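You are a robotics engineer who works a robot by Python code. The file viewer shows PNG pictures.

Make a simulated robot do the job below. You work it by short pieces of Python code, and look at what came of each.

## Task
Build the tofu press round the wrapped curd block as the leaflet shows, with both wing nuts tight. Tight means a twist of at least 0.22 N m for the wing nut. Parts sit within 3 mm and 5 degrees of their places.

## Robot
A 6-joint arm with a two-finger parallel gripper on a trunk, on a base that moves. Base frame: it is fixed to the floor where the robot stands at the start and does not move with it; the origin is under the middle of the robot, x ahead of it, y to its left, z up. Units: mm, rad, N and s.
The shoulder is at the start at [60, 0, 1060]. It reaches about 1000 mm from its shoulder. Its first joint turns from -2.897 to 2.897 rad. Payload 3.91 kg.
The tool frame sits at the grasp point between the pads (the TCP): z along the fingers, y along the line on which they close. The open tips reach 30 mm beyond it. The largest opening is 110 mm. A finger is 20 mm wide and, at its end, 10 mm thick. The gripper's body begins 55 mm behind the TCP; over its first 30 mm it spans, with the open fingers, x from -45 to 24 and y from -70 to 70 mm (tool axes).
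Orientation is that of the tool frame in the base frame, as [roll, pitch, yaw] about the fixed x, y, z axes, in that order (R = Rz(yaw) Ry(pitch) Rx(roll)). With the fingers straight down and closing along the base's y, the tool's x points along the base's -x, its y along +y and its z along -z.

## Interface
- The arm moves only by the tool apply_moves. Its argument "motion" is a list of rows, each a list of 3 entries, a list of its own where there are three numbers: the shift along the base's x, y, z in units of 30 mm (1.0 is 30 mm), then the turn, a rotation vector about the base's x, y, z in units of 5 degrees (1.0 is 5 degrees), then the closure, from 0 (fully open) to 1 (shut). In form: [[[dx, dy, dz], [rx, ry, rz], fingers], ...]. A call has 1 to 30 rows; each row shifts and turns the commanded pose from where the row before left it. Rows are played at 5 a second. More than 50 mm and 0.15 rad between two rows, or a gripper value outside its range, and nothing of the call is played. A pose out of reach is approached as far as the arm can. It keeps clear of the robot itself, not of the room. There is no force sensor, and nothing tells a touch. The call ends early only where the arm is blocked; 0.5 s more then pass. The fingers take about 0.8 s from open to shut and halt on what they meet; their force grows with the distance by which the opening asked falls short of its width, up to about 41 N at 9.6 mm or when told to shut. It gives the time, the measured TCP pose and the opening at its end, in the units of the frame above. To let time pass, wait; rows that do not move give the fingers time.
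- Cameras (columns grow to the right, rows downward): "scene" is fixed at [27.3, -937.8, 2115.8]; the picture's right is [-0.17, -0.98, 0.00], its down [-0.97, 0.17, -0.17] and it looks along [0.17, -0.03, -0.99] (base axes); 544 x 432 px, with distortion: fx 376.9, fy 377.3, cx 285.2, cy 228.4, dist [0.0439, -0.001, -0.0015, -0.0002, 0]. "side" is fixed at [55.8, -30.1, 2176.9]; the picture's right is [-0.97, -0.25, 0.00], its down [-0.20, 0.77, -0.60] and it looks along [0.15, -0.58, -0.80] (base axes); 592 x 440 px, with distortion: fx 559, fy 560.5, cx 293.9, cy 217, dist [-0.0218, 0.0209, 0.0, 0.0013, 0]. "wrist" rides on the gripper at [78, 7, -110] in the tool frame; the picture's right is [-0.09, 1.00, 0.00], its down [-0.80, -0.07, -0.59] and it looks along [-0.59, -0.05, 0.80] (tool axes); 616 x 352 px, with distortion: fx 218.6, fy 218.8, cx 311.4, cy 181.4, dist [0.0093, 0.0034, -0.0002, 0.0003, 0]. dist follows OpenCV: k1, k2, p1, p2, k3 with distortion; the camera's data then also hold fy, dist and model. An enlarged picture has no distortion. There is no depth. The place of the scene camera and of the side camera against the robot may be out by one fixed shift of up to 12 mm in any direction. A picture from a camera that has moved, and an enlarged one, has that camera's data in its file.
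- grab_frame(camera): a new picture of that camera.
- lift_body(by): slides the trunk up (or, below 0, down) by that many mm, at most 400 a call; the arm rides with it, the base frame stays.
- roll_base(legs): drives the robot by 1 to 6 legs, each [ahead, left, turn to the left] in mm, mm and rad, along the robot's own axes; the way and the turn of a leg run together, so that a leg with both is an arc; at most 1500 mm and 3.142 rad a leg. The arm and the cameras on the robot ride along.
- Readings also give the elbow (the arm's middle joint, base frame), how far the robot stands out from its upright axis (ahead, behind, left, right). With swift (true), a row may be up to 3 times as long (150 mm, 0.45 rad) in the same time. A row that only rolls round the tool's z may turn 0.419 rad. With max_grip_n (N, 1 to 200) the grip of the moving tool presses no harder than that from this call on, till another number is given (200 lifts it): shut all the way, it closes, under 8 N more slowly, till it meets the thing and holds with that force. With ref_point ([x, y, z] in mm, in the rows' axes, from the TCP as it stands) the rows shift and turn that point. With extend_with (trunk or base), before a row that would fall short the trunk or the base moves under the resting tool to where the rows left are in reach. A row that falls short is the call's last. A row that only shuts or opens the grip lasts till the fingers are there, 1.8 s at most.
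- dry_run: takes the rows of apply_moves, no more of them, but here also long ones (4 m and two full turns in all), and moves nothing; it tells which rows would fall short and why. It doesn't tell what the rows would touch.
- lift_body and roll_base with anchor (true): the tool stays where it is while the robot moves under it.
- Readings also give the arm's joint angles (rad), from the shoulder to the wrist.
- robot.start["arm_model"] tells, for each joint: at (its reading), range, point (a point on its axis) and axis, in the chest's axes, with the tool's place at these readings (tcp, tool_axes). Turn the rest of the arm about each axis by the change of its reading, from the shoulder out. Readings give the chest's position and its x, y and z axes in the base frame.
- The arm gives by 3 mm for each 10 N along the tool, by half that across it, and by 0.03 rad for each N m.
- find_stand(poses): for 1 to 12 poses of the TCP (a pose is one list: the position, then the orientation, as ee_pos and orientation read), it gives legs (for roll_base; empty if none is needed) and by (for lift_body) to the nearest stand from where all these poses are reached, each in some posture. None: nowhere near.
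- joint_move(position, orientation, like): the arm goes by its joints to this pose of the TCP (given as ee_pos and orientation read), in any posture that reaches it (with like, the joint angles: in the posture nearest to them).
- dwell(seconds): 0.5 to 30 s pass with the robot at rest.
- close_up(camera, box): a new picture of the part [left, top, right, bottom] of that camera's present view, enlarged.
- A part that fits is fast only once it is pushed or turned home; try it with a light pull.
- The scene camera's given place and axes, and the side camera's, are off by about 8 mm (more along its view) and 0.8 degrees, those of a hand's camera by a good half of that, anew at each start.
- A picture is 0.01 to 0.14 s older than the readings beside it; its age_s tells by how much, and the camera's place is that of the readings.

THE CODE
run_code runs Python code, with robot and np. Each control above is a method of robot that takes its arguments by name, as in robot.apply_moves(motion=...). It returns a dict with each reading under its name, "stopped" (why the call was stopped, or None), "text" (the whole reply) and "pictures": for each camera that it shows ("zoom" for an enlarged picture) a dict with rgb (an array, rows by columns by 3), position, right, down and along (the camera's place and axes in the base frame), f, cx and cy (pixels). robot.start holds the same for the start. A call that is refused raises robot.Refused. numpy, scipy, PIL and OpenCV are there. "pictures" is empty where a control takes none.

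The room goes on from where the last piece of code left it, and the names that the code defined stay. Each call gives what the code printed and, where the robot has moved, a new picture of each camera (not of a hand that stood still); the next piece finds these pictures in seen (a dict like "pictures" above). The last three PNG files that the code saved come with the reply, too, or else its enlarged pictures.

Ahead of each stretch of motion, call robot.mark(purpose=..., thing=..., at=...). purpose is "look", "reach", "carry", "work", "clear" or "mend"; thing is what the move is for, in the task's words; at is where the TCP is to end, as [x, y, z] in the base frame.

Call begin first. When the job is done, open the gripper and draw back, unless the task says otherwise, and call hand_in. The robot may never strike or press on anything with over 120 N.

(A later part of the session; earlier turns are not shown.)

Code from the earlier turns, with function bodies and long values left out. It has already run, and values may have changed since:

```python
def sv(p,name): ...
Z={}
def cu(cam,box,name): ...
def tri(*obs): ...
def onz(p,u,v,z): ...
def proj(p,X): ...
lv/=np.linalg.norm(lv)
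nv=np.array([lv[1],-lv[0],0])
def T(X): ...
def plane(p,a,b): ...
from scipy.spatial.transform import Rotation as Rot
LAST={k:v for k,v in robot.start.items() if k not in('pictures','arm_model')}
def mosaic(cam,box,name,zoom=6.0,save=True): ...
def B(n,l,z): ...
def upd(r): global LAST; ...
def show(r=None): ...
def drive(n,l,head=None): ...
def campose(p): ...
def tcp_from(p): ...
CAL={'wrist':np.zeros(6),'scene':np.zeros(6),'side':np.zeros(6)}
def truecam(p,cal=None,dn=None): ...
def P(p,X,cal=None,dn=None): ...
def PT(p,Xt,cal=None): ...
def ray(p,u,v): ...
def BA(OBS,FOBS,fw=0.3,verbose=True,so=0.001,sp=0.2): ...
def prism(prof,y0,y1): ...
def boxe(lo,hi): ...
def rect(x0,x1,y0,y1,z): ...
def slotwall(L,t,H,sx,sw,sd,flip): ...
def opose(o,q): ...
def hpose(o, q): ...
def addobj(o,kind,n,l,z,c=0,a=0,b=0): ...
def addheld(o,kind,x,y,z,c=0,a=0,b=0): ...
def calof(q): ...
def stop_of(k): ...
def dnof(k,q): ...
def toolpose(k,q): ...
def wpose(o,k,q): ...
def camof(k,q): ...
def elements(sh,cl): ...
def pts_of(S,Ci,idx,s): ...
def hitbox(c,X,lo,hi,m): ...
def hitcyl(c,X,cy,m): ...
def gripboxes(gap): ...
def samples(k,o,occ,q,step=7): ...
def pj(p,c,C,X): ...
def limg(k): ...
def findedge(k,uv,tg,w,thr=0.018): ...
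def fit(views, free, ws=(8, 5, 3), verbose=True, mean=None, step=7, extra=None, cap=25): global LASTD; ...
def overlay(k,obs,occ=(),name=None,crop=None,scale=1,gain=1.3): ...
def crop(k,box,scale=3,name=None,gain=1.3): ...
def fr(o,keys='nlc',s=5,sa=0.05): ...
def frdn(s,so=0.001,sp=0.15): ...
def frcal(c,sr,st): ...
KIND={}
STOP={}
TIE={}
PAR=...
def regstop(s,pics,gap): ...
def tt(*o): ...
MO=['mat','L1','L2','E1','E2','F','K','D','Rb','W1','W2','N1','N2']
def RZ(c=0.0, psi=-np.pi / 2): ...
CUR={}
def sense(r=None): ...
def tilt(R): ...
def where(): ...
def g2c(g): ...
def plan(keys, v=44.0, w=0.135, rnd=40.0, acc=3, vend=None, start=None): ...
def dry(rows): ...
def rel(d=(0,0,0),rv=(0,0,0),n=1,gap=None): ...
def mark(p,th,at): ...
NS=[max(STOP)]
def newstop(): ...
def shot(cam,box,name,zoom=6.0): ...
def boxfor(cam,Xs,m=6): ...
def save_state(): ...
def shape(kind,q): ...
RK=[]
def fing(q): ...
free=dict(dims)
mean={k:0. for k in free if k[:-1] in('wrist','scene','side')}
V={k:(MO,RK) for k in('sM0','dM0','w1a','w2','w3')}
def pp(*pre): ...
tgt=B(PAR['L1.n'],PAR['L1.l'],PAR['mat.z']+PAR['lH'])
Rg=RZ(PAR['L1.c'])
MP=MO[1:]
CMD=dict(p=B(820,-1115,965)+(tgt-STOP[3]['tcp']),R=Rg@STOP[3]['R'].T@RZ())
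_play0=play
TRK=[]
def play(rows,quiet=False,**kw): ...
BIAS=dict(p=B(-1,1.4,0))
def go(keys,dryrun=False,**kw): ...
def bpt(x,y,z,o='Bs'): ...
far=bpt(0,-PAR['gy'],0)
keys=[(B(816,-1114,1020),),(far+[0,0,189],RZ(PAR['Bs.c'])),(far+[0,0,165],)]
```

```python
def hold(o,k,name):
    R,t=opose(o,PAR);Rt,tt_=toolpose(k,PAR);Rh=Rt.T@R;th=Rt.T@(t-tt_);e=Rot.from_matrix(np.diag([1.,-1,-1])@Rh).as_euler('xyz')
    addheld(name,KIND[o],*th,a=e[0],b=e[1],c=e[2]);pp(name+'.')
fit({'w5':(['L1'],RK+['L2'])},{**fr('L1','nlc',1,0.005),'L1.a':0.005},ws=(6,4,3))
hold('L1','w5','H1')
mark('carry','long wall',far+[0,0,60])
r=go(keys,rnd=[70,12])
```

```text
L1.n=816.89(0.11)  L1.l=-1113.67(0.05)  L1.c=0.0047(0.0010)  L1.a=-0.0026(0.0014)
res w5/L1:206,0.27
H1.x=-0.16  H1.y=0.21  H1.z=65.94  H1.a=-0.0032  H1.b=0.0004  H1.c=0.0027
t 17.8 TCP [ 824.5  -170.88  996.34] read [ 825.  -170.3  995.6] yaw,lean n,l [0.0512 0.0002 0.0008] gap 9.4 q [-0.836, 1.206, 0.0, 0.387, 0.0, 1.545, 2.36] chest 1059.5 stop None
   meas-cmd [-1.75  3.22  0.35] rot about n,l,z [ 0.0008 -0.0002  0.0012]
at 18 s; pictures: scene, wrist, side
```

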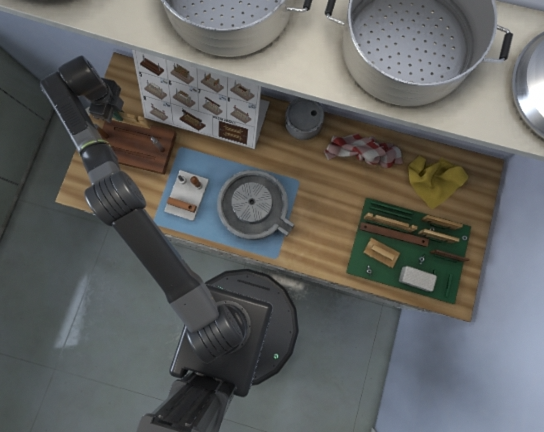

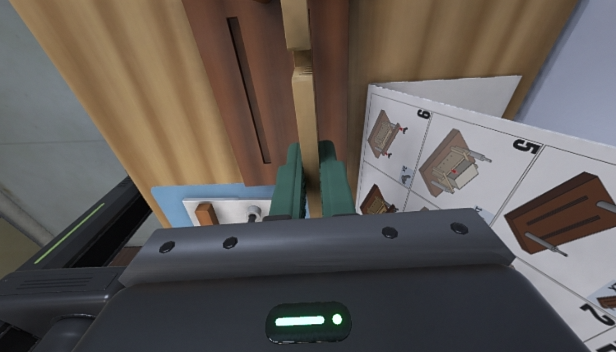

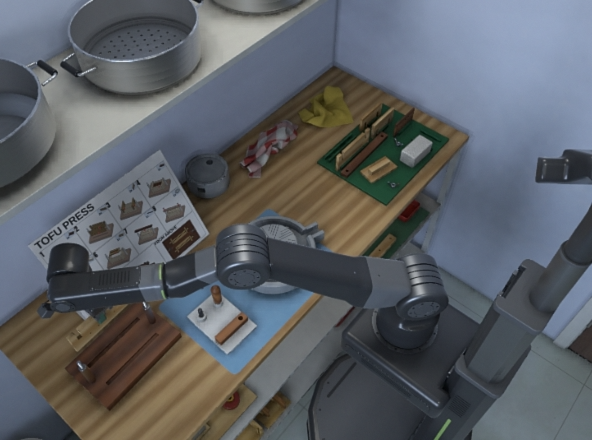

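```python
s=newstop()
shot('wrist',[170,0,385,215],'w6',zoom=5)
shot('side',[50,280,190,415],'d6')
shot('scene',[80,85,182,180],'s6')
fit({'w6':(['Bs'],['H1'])},{**frdn(6,0.001,0.5),**fr('Bs','nlzc',2,0.003)},ws=(12,6,4,3))
overlay('w6',['H1','Bs']);overlay('d6',['H1','Bs']);overlay('s6',['H1','Bs'])
```

```text
w6 (1069, 1071, 3) 8 tiles
d6 (820, 848, 3) 4 tiles
s6 (564, 603, 3) 4 tiles
dn6.0=0.0002(0.0009)  dn6.1=-0.0003(0.0010)  dn6.2=-0.0001(0.0010)  dn6.3=-0.02(0.49)  dn6.4=-0.05(0.49)  dn6.5=0.01(0.49)  Bs.n=789.24(0.51)  Bs.l=-173.71(0.51)  Bs.z=830.81(0.52)  Bs.c=0.0506(0.0012)
res w6/Bs:612,0.35
at 18 s; pictures: ov_w6.png, ov_d6.png, ov_s6.png
```

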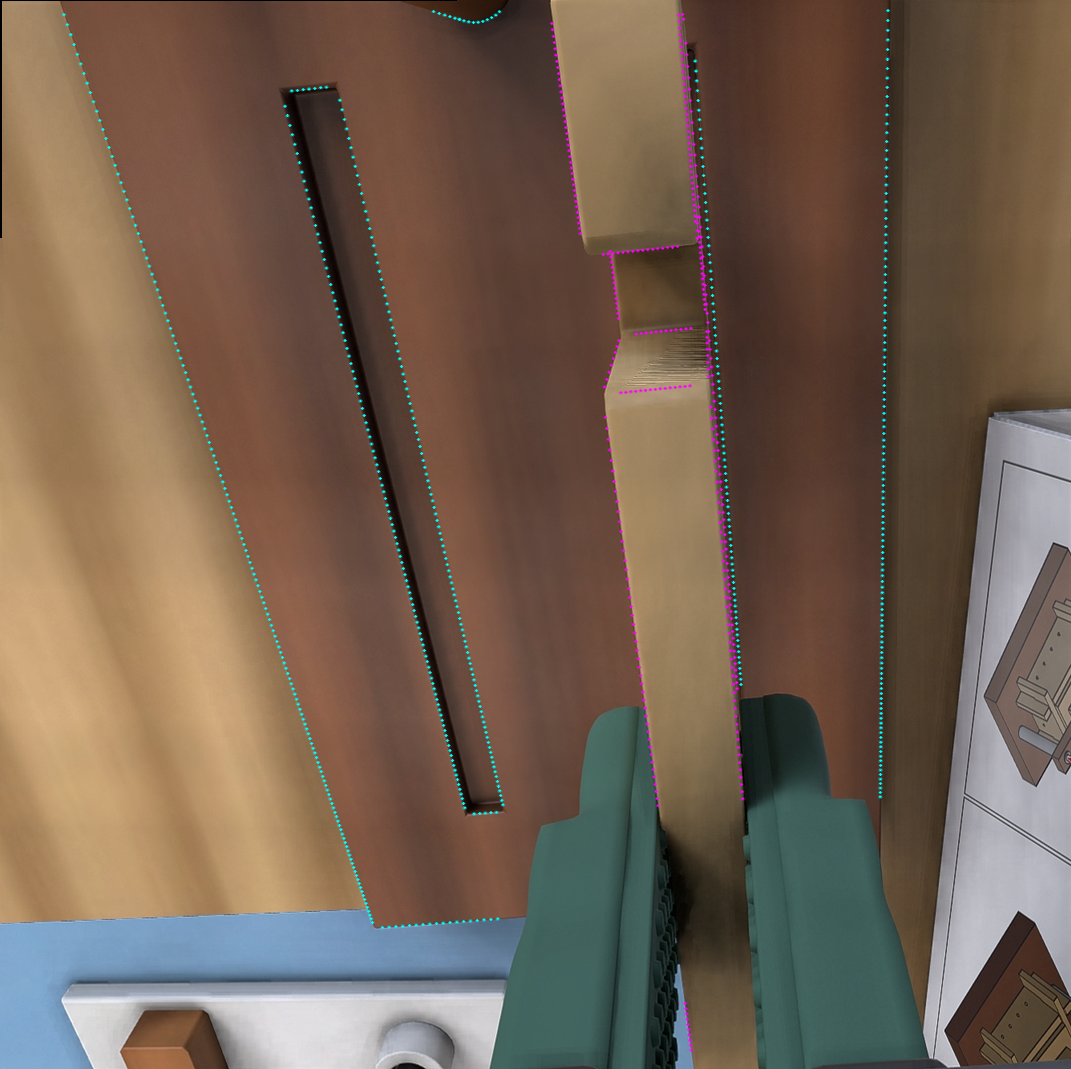

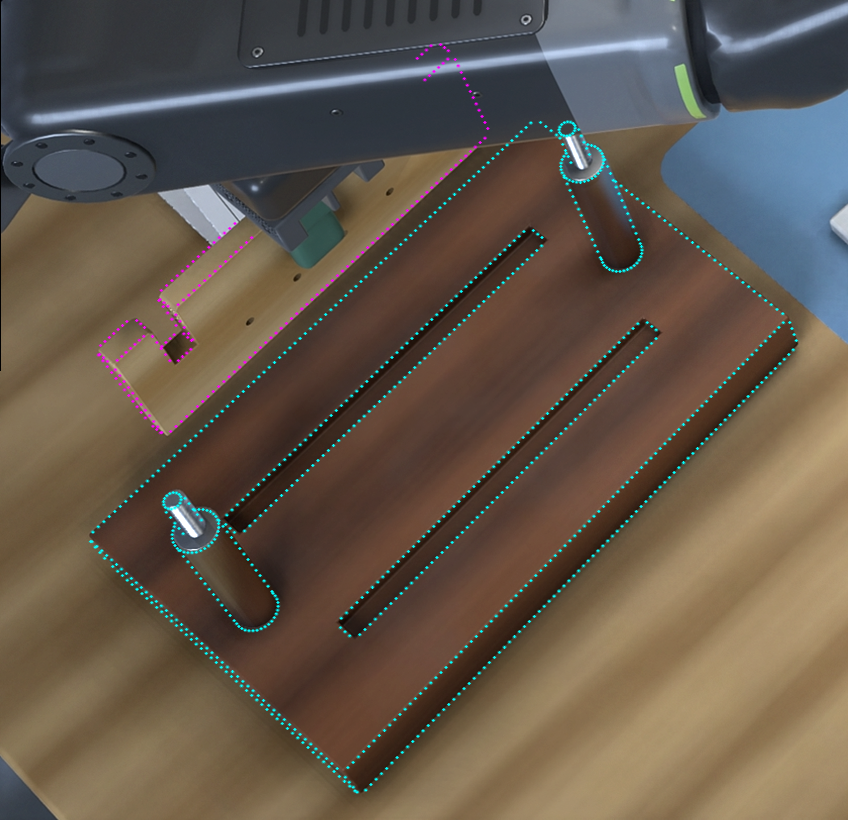

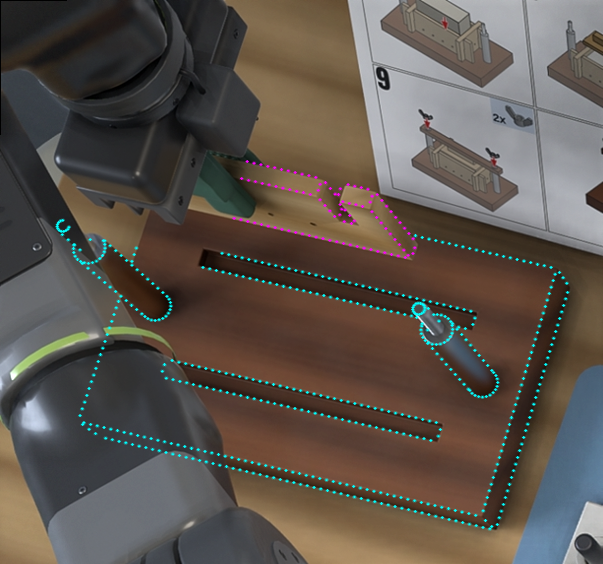

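```python
def truetool(s=None):
    s=NS[0] if s is None else s;dn=np.array([PAR.get('dn%s.%d'%(s,i),0.) for i in range(6)])
    return Rot.from_rotvec(dn[:3]).as_matrix()@STOP[s]['R'],STOP[s]['tcp']+dn[3:]
def inbase(h,s=None):
    Rt,t_=truetool(s);Rh,th=hpose(h,PAR);Rb,tb=opose('Bs',PAR)
    x=Rb.T@(t_+Rt@th-tb);e=Rot.from_matrix(Rb.T@Rt@Rh).as_euler('xyz');print(h,'in base frame',x.round(2),'angles',e.round(4));return x,e
def tool_for(h,x,y,z,c=0.,a=0.,b=0.):
    Rb,tb=opose('Bs',PAR);Rh,th=hpose(h,PAR);R=Rb@Rot.from_euler('xyz',[a,b,c]).as_matrix()@Rh.T
    return tb+Rb@np.array([x,y,z],float)-R@th,R
def nudge(p,R=None,gap=None,**kw):
    # move by the difference between the wanted and the measured pose
    Rt,t_=truetool();pk={k:kw.pop(k) for k in('v','w','rnd','acc') if k in kw}
    print('delta',T(p-t_),None if R is None else np.round(Rot.from_matrix(R@Rt.T).as_rotvec()@np.array([nv,lv,[0,0,1]]).T,4))
    return play(plan([(p,R,gap)],start=(t_,Rt),**pk),**kw)
inbase('H1')
p,R=tool_for('H1',0,-PAR['gy'],4)
r=nudge(p,R,v=30)
s=newstop()
shot('wrist',[90,0,420,215],'w7',zoom=4)
shot('side',[60,290,190,415],'d7')
shot('scene',[85,100,180,175],'s7')
fit({'w7':(['Bs'],['H1'])},frdn(s,0.001,1),ws=(12,6,4,3))
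inbase('H1')
overlay('w7',['H1','Bs']);overlay('d7',['H1','Bs']);overlay('s7',['H1','Bs'])
```

```text
H1 in base frame [  0.91 -35.59  99.6 ] angles [-0.0035 -0.0006  0.0033]
delta [  0.6  -0.8 -95.6] [-0.0008  0.0035 -0.0033]
t 20.2 TCP [ 825.96 -175.12  901.97] read [ 827.6 -174.6  901.5] yaw,lean n,l [ 0.0443 -0.0077 -0.0031] gap 9.4 q [-0.829, 1.292, 0.0, 0.471, 0.003, 1.382, 2.358] chest 1059.5 stop None
   meas-cmd [-0.94 -0.18  1.58] rot about n,l,z [-0.0023  0.0042 -0.0024]
w7 (855, 1311, 3) 9 tiles
d7 (760, 788, 3) 4 tiles
s7 (446, 561, 3) 4 tiles
dn7.0=0.0002(0.0009)  dn7.1=0.0001(0.0010)  dn7.2=0.0004(0.0008)  dn7.3=1.00(0.11)  dn7.4=0.24(0.12)  dn7.5=0.20(0.16)
res w7/Bs:493,0.26
H1 in base frame [ -2.97 -37.1    5.42] angles [ 0.0049  0.003  -0.0032]
at 20 s; pictures: scene, wrist, side, ov_w7.png, ov_d7.png, ov_s7.png
```

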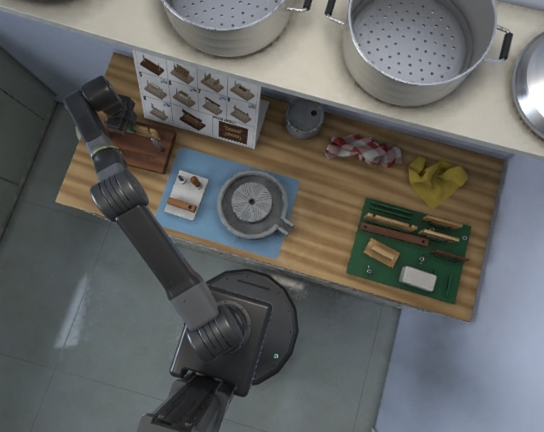

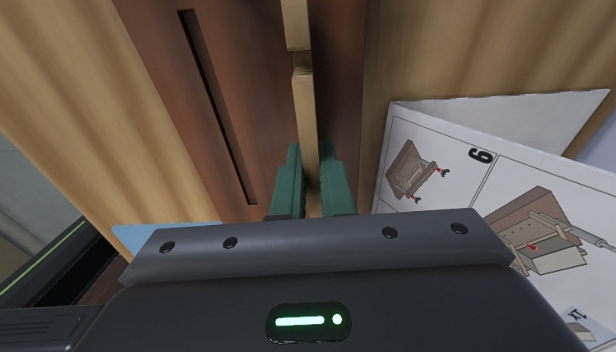

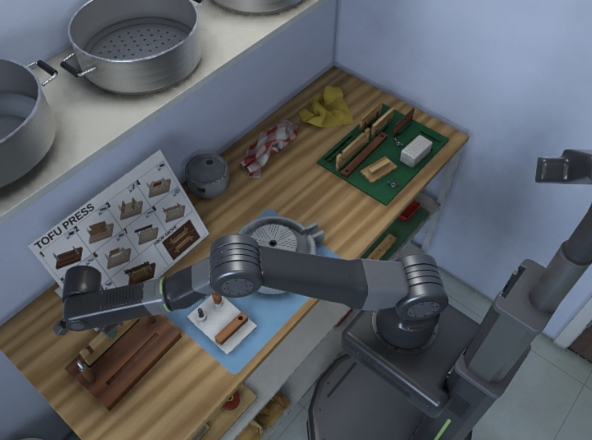

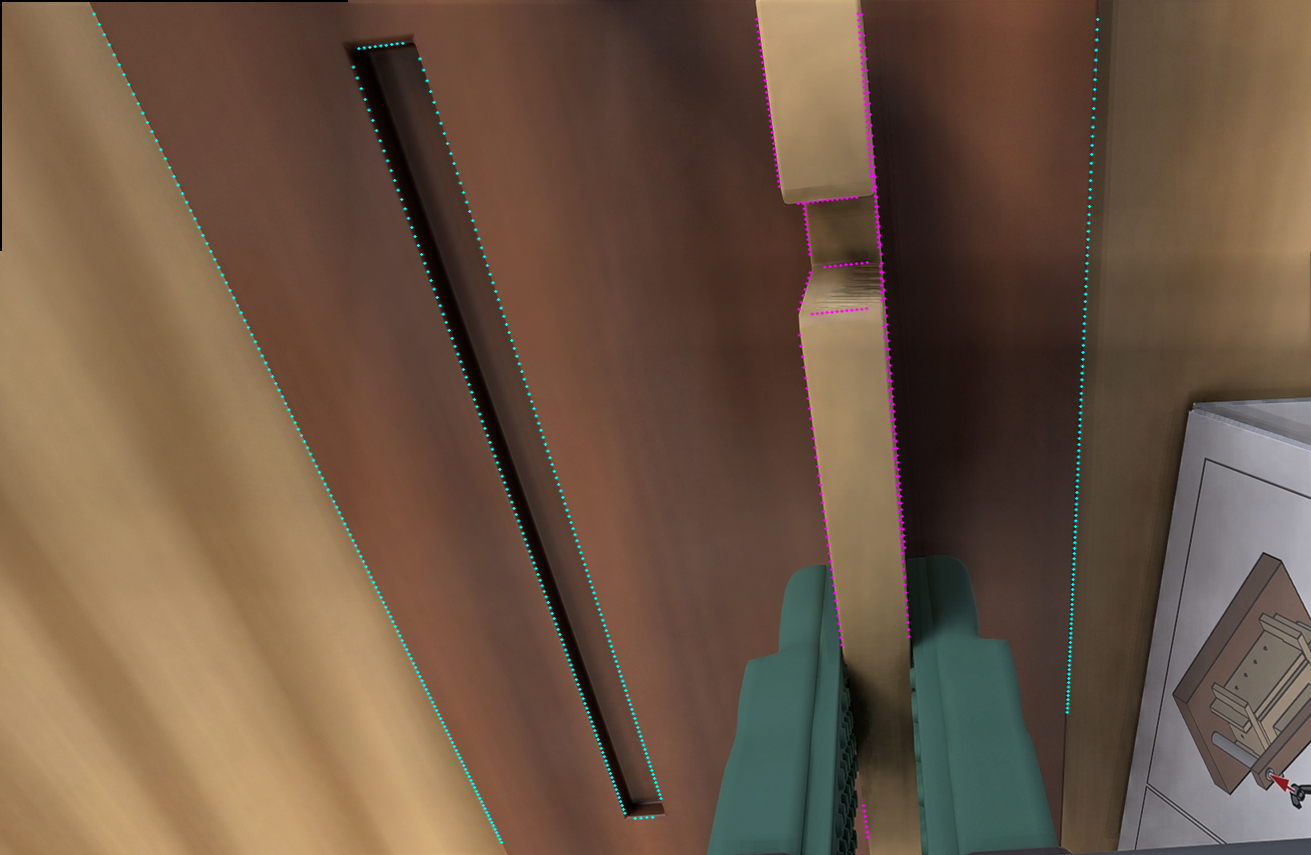

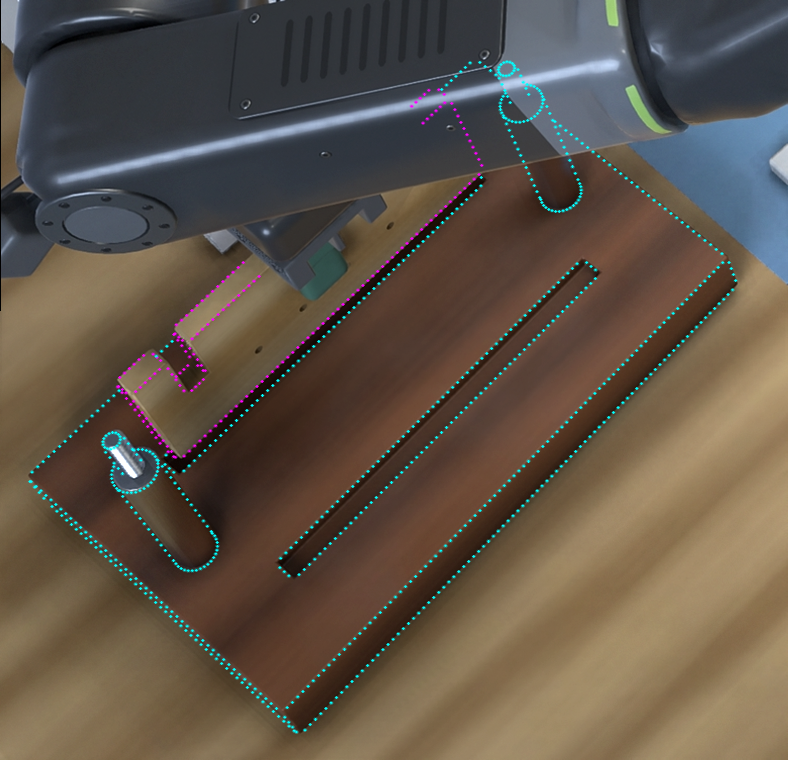

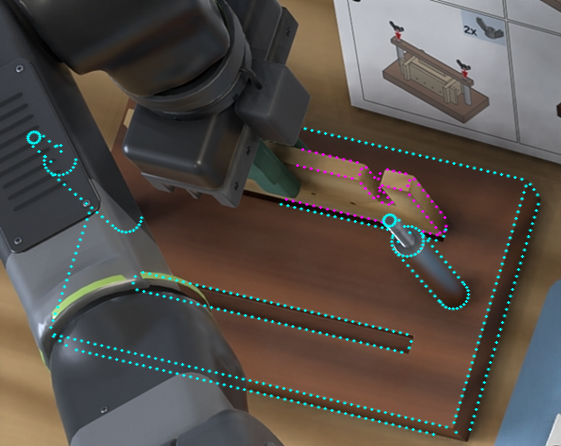

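```python
def bdir(x,y,z):
    d=opose('Bs',PAR)[0]@np.array([x,y,z],float);return (d@nv,d@lv,d[2])
def loc(objs,occ,box=(90,0,420,215),zoom=4,ws=(12,6,4,3),so=0.001,sp=1.0,show=None):
    s=newstop();k='w%d'%s
    mosaic('wrist',list(box),k,zoom,save=False)['stop']=s
    fit({k:(objs,occ)},frdn(s,so,sp),ws=ws)
    Rt,t_=truetool();e=t_-CMD['p'];print('true',np.round([t_@nv,t_@lv,t_[2]],2),'true-cmd',np.round([e@nv,e@lv,e[2]],2))
    if show is not None: overlay(k,show,list(objs)+list(occ))
    return k
r=play(rel(bdir(1.7,0.4,-2.0),rv=(0.0008,-0.002,0),n=2))
k=loc(['Bs'],['H1']);inbase('H1')
```

```text
t 20.8 TCP [ 826.16 -172.28  899.44] read [ 826.2 -172.9  899.1] yaw,lean n,l [ 0.0464 -0.0064 -0.0041] gap 9.4 q [-0.833, 1.297, 0.0, 0.469, 0.002, 1.379, 2.361] chest 1059.5 stop None
   meas-cmd [-0.24  0.98  1.05] rot about n,l,z [-0.0041  0.0049 -0.0003]
w8 (855, 1311, 3) 9 tiles
dn8.0=0.0002(0.0009)  dn8.1=0.0003(0.0010)  dn8.2=-0.0002(0.0008)  dn8.3=-0.27(0.11)  dn8.4=0.12(0.12)  dn8.5=1.02(0.16)
res w8/Bs:548,0.55
true [ 825.87 -172.29  900.47] true-cmd [-0.54  0.97  2.07]
H1 in base frame [ -0.84 -36.4    3.71] angles [ 0.0039  0.0042 -0.0016]
at 21 s; pictures: scene, wrist, side, 171_zoom.png, 172_zoom.png, 173_zoom.png
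```

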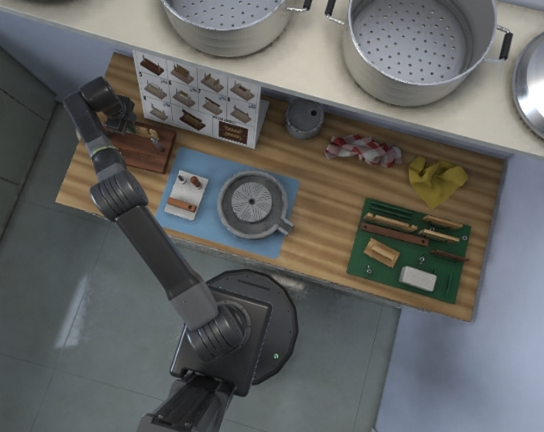

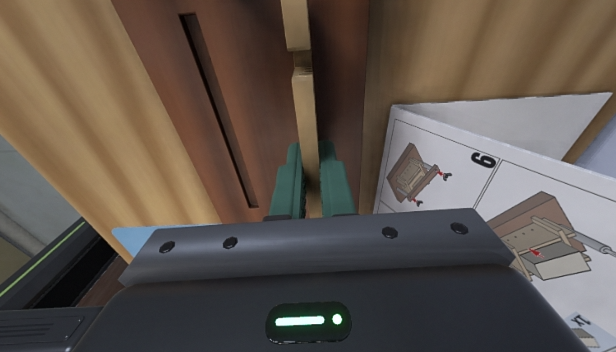

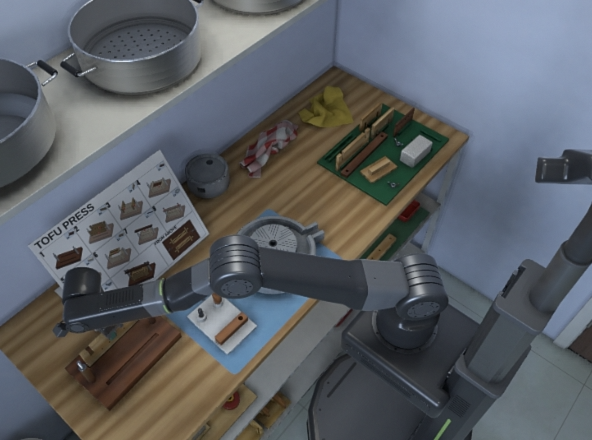

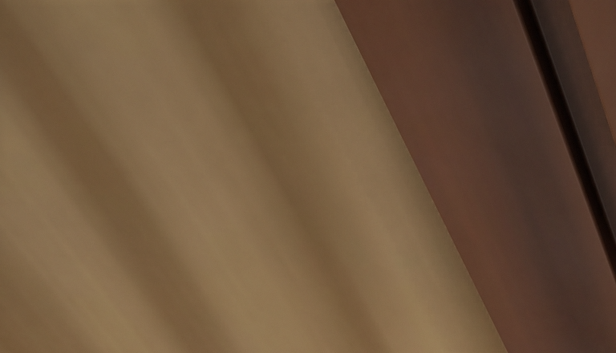

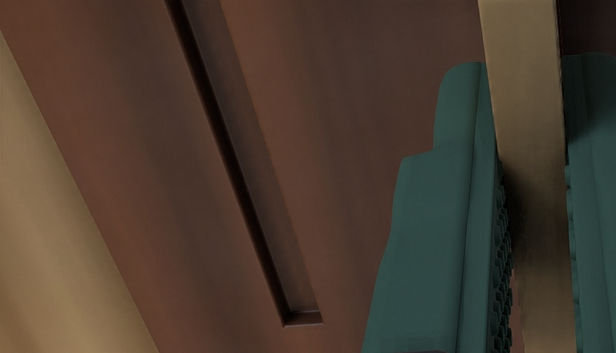

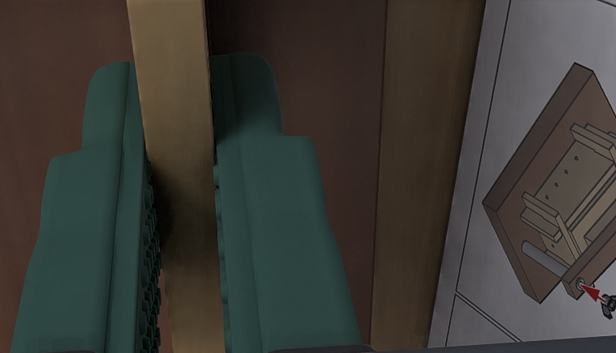

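```python
mark('work','long wall',far+[0,0,60])
r=play(rel(bdir(0.5,0.3,-2.0))+rel((0,0,-10.5),n=3))
k=loc(['Bs'],['H1'],show=['H1','Bs']);inbase('H1')
```

```text
t 21.8 TCP [ 825.35 -171.9   891.64] read [ 824.2 -172.5  889.3] yaw,lean n,l [ 0.0455 -0.0022 -0.0004] gap 9.4 q [-0.834, 1.307, 0.0, 0.473, 0.002, 1.36, 2.363] chest 1059.7 stop None
   meas-cmd [-0.73  0.88  5.74] rot about n,l,z [-0.0004  0.0007 -0.0013]
w9 (855, 1311, 3) 9 tiles
dn9.0=0.0004(0.0009)  dn9.1=0.0002(0.0010)  dn9.2=0.0001(0.0008)  dn9.3=0.42(0.11)  dn9.4=0.47(0.11)  dn9.5=0.55(0.18)
res w9/Bs:541,0.66
true [ 825.52 -171.29  892.19] true-cmd [-0.57  1.49  6.3 ]
H1 in base frame [  0.43 -36.39  -4.56] angles [-0.0006  0.0004 -0.0022]
at 22 s; pictures: scene, wrist, side, ov_w9.png
```

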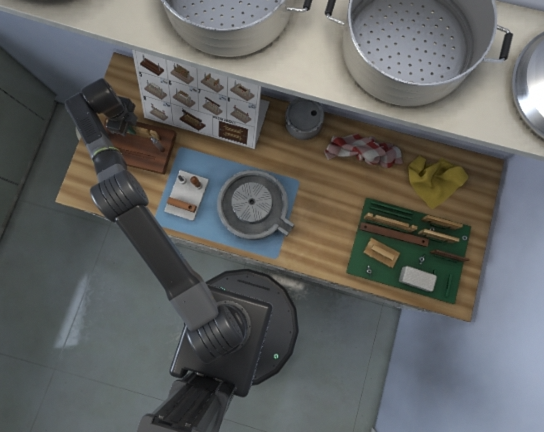

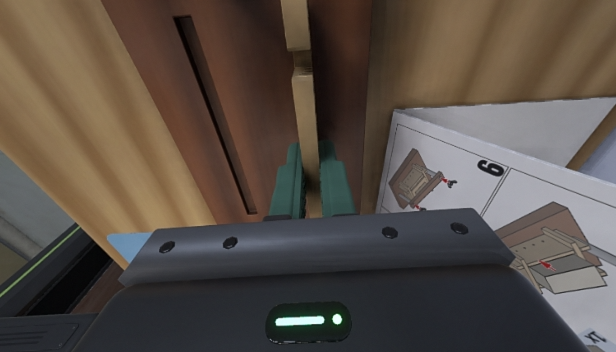

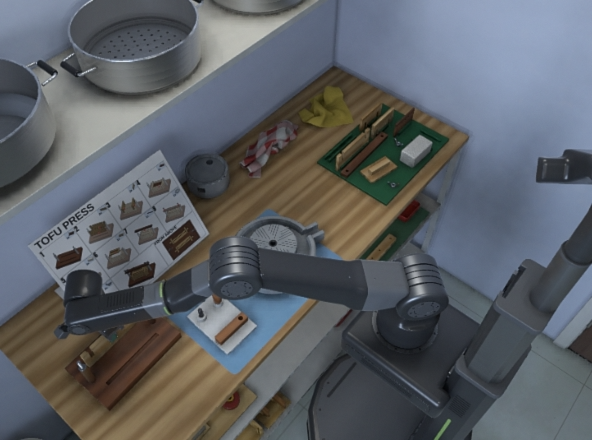

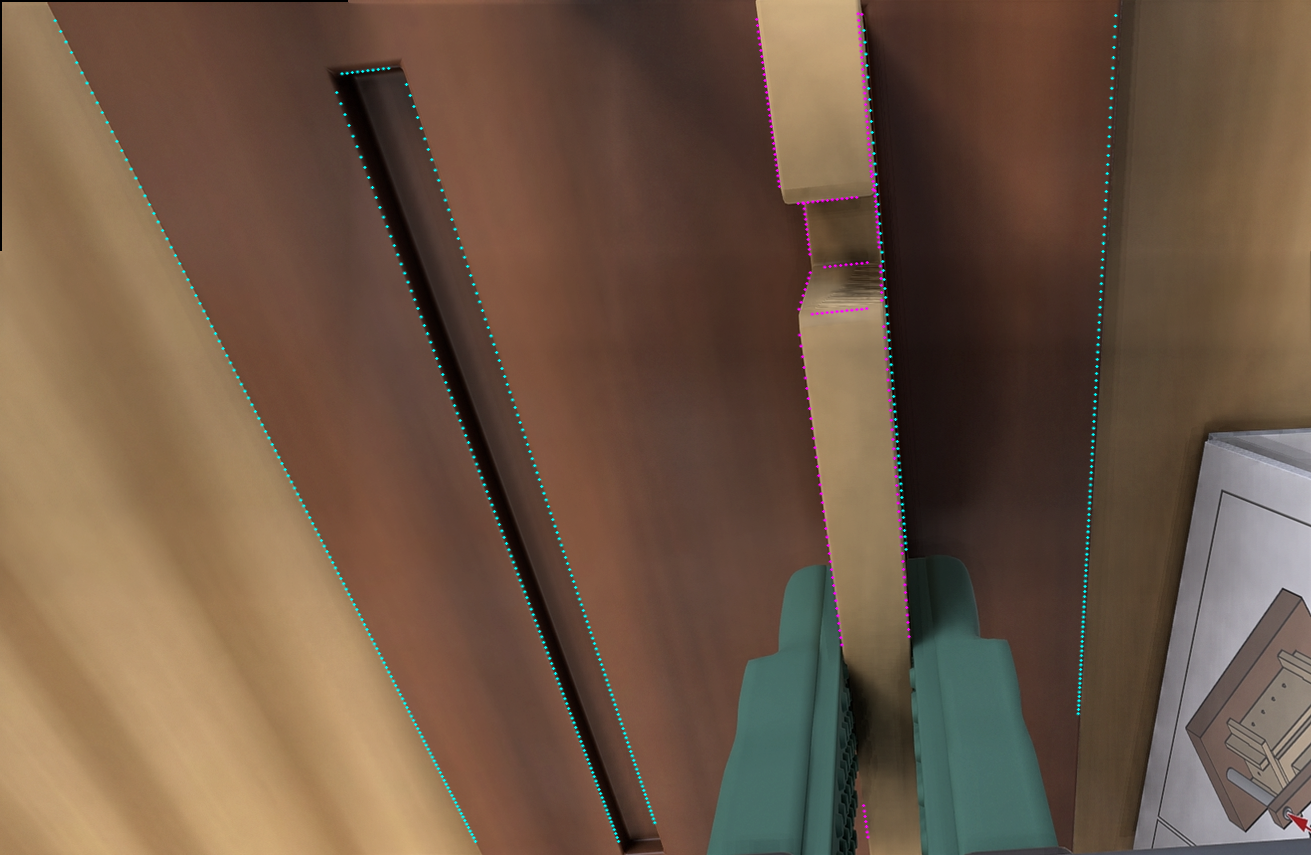

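```python
shot('wrist',[165,5,215,35],'gz',zoom=6)
def onplane(k,u,v,axis,val,o='Bs'):
    c,C=camof(k,PAR);p=Z[k];d=C@np.array([(u-p['cx'])/p['f'],(v-p['cy'])/p['f'],1]);R,t=opose(o,PAR);c=R.T@(c-t);d=R.T@d
    return (c+d*(val-c[axis])/d[axis]).round(2)
shot('wrist',[205,175,265,215],'gz2',zoom=6)
shot('side',[60,290,190,415],'d9');overlay('d9',['H1','Bs'],crop=(60,200,460,600),scale=2.5)
crop('gz',(150,0,450,250),4,gain=2.5);crop('gz2',(250,150,550,352),4,gain=2.5)
```

```text
gz (349, 610, 3) 1 tiles
gz2 (351, 613, 3) 1 tiles
d9 (760, 788, 3) 4 tiles
at 22 s; pictures: ov_d9.png, cr_gz.png, cr_gz2.png
```

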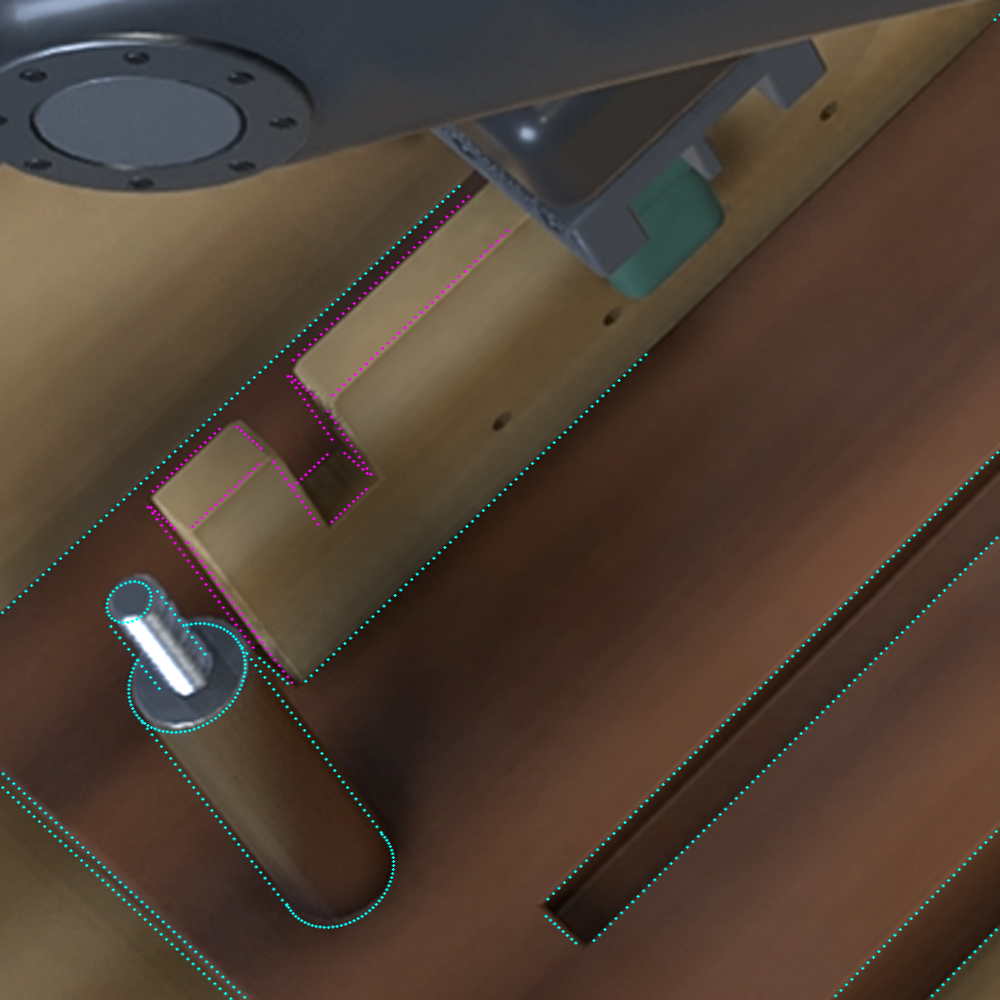

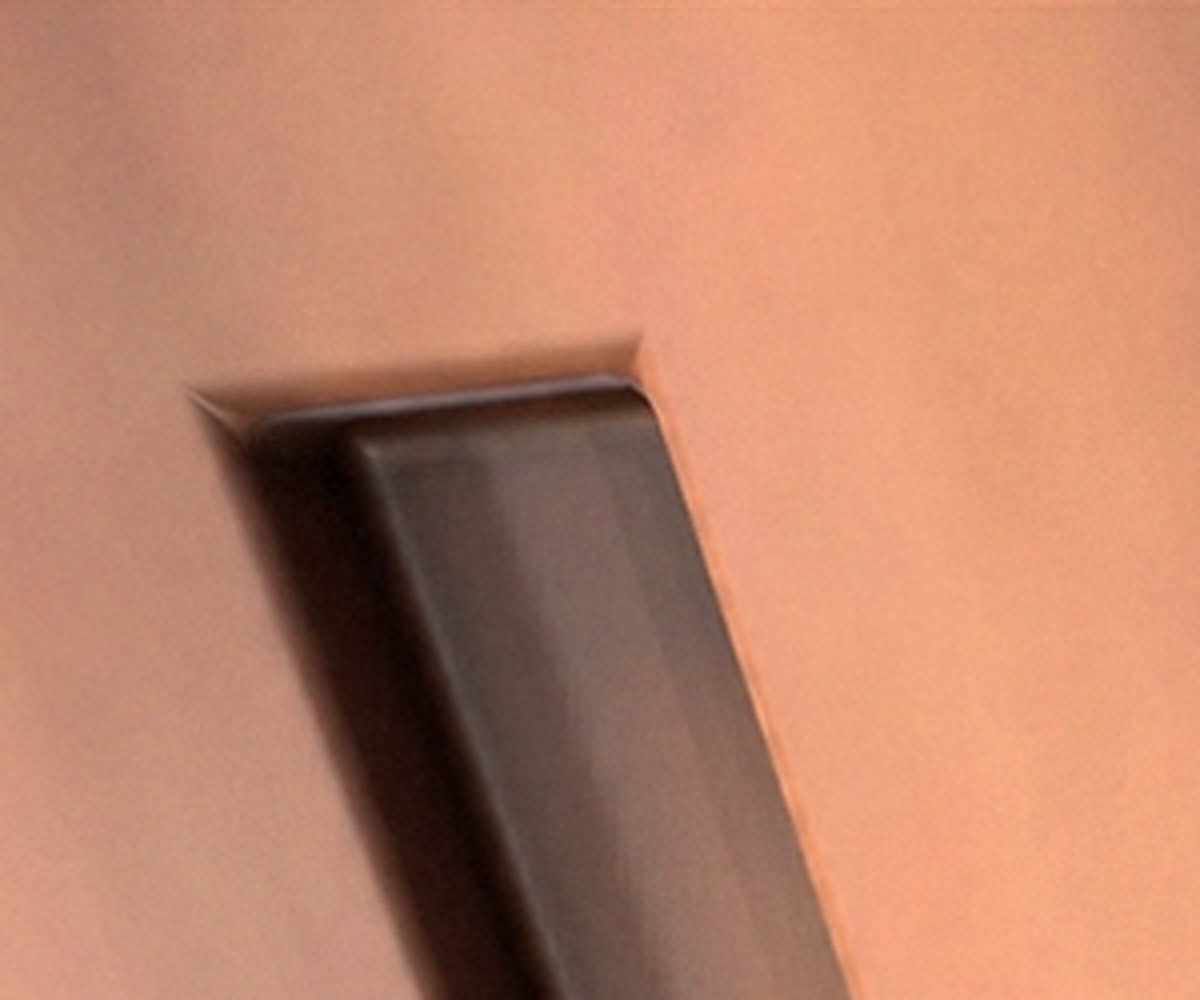

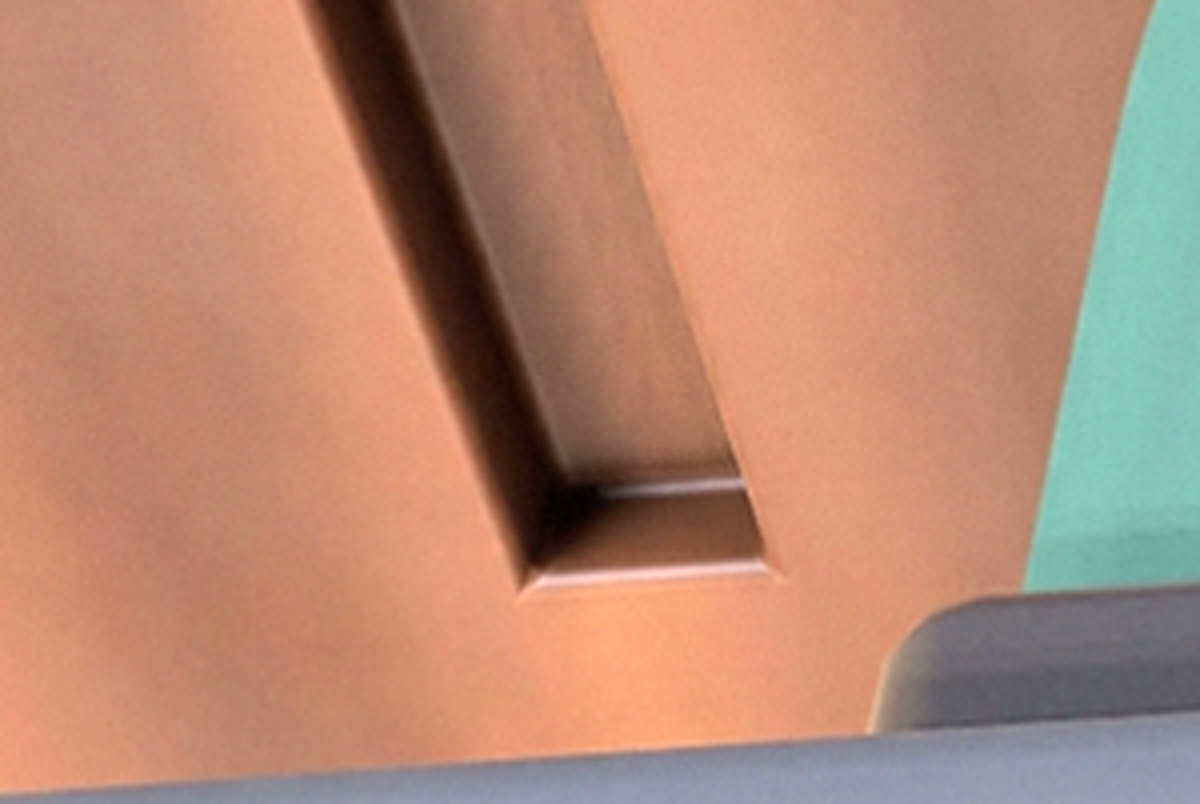

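```python
c2=lambda x0,y0,s,u,v:(x0+(u+.5)/s-.5,y0+(v+.5)/s-.5)
print('top corners',onplane('gz2',*c2(250,150,4,520,595),2,0),onplane('gz2',*c2(250,150,4,782,580),2,0),onplane('gz',*c2(150,0,4,190,388),2,0),onplane('gz',*c2(150,0,4,643,335),2,0))
for x in(-85.5,-85.0):print('bottom',onplane('gz2',*c2(250,150,4,670,483),0,x))
for y in(41.3,41.6):print(onplane('gz',*c2(150,0,4,460,720),1,y),onplane('gz2',*c2(250,150,4,480,230),1,y))
print('far edge',onplane('gz',*c2(150,0,4,750,700),2,-0.7))
fit({'d9':(['Bs'],['H1'])},{'side3':2,'side4':2},ws=(5,3))
PAR_bak=dict(PAR)
addobj('L1','long',*[v for v in (bpt(0.4,-36.3,0)@nv,bpt(0.4,-36.3,0)@lv,PAR['Bs.z']-5)],c=PAR['Bs.c'])
TIE.pop('L1.z')
fit({'d9':(['L1'],['Bs'])},{'L1.z':3,'L1.l':0.5,'L1.n':0.3},ws=(5,3));print(PAR['L1.z']-PAR['Bs.z'])
```

```text
top corners [-86.69  42.08   0.  ] [-86.92  30.02   0.  ] [86.65 41.76  0.  ] [86.62 29.69  0.  ]
bottom [-85.5   35.96  -5.4 ]
bottom [-85.    35.73  -4.86]
[79.21 41.3  -7.11] [-70.95  41.3   -7.18]
[79.21 41.6  -7.74] [-71.49  41.6   -7.82]
far edge [78.89 30.39 -0.7 ]
side3=6.61(0.06)  side4=-7.00(0.06)
res d9/Bs:648,0.28
L1.z=825.13(0.54)  L1.l=-171.79(0.11)  L1.n=825.45(0.29)
res d9/L1:96,0.26
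-5.68322319923675
at 22 s; pictures: none, as the robot has not moved
```

```python
PAR['side3']=6.4657;PAR['side4']=-7.7989;CAL.update(calof(PAR))
r=play(rel((0,0,-4),n=2))
k=loc(['Bs'],['H1'],show=['H1','Bs']);inbase('H1')
```

```text
t 22.4 TCP [ 825.7  -172.18  890.01] read [ 824.5 -172.5  889.2] yaw,lean n,l [ 0.047  -0.0045  0.0001] gap 9.4 q [-0.833, 1.314, 0.0, 0.459, 0.003, 1.37, 2.361] chest 1059.9 stop None
   meas-cmd [-0.38  0.6   8.12] rot about n,l,z [0.0001 0.003  0.0003]
w10 (855, 1311, 3) 9 tiles
dn10.0=0.0003(0.0009)  dn10.1=0.0004(0.0010)  dn10.2=-0.0003(0.0007)  dn10.3=0.41(0.10)  dn10.4=0.94(0.11)  dn10.5=2.04(0.16)
res w10/Bs:541,0.51
true [ 825.65 -171.15  892.05] true-cmd [-0.43  1.63 10.16]
H1 in base frame [  0.59 -36.38  -4.7 ] angles [ 0.0018  0.     -0.0011]
at 22 s; pictures: scene, wrist, side, ov_w10.png
```

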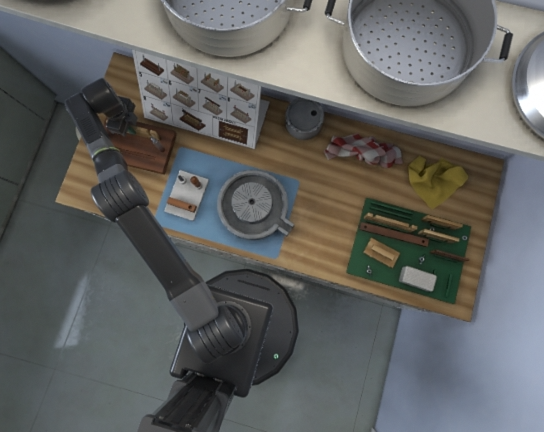

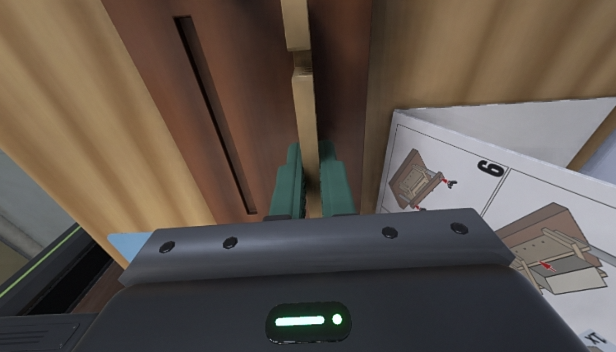

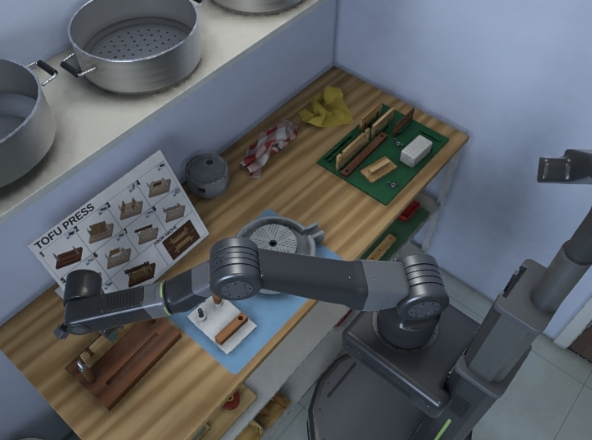

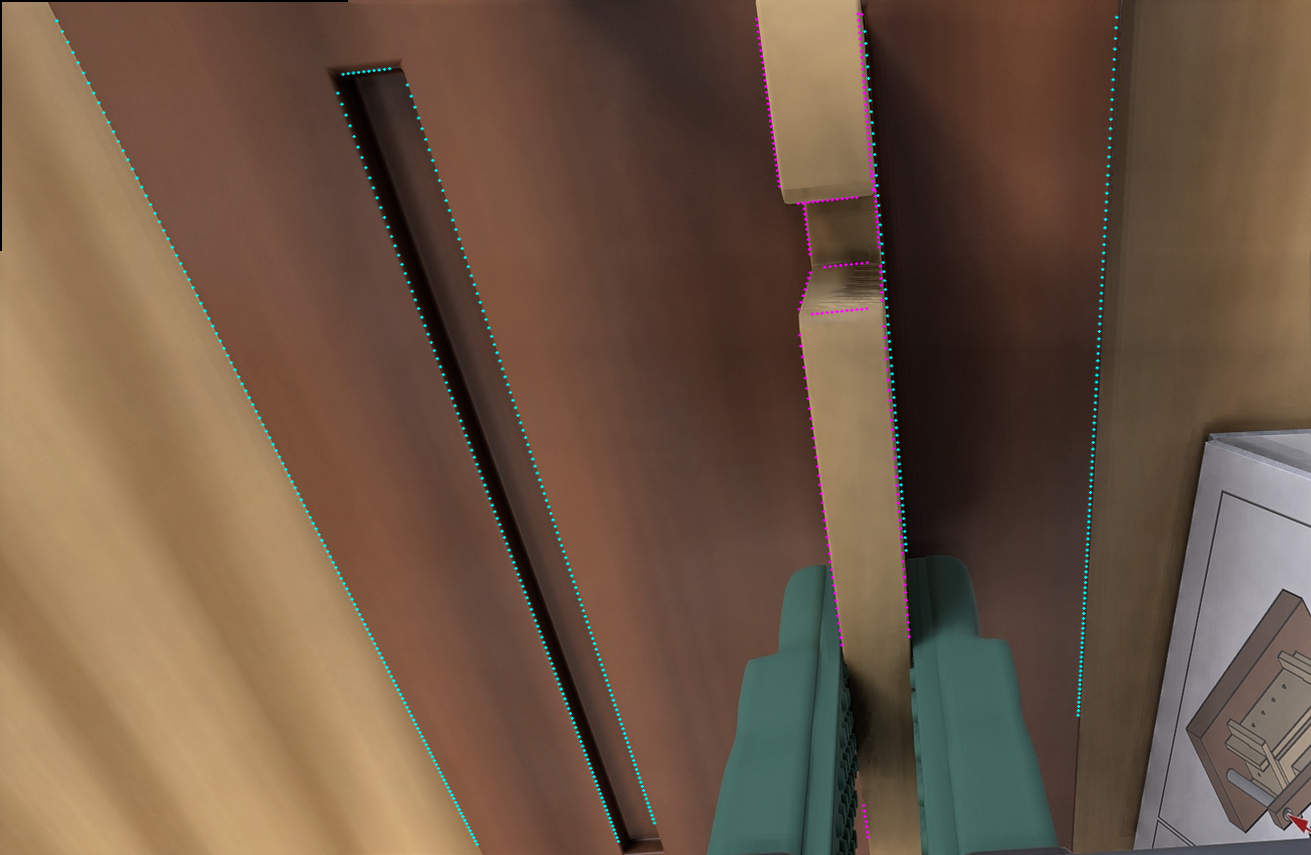

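```python
BIAS['p']=B(-0.7,1.5,0.8)
here=CMD['p']+BIAS['p']
mark('clear','long wall',here+[0,0,110])
play(rel((0,0,8),n=1)+rel(gap=36),quiet=True)
tgt=B(PAR['L2.n'],PAR['L2.l']+3,PAR['mat.z']+PAR['lH']+1);Rg=RZ(PAR['L2.c'])
here=CMD['p']+BIAS['p']
mark('reach','long wall',tgt)
keys=[([here[0],here[1],1015],),([tgt[0],tgt[1],985],Rg),(tgt,)]
rows=go(keys,dryrun=True,rnd=[45,60],v=[44,48,36])
r=go(keys,rnd=[45,60],v=[44,48,36])
k=loc(['L2','Rb','D'],RK,box=(110,0,400,215),show=['L2','Rb','D'])
print('target',T(tgt))
```

```text
27 rows: every row is in reach
t 29.7 TCP [  767.73 -1113.67   877.  ] read [  767.8 -1113.7   876.4] yaw,lean n,l [ 0.0042  0.0017 -0.0026] gap 36.3 q [0.625, 1.086, 0.0, 1.004, 0.0, 1.049, 0.948] chest 1059.5 stop None
   meas-cmd [ 0.19 -0.91  1.51] rot about n,l,z [-0.0026 -0.0017 -0.0004]
w11 (855, 1154, 3) 9 tiles
dn11.0=0.0016(0.0007)  dn11.1=0.0005(0.0006)  dn11.2=-0.0005(0.0004)  dn11.3=0.60(0.03)  dn11.4=0.98(0.03)  dn11.5=0.03(0.13)
res w11/L2:284,0.19 w11/Rb:317,0.51 w11/D:527,0.58
true [  767.84 -1112.52   877.02] true-cmd [0.3  0.23 1.54]
target [  766.8 -1111.3   876.3]
at 30 s; pictures: scene, wrist, side, ov_w11.png
```

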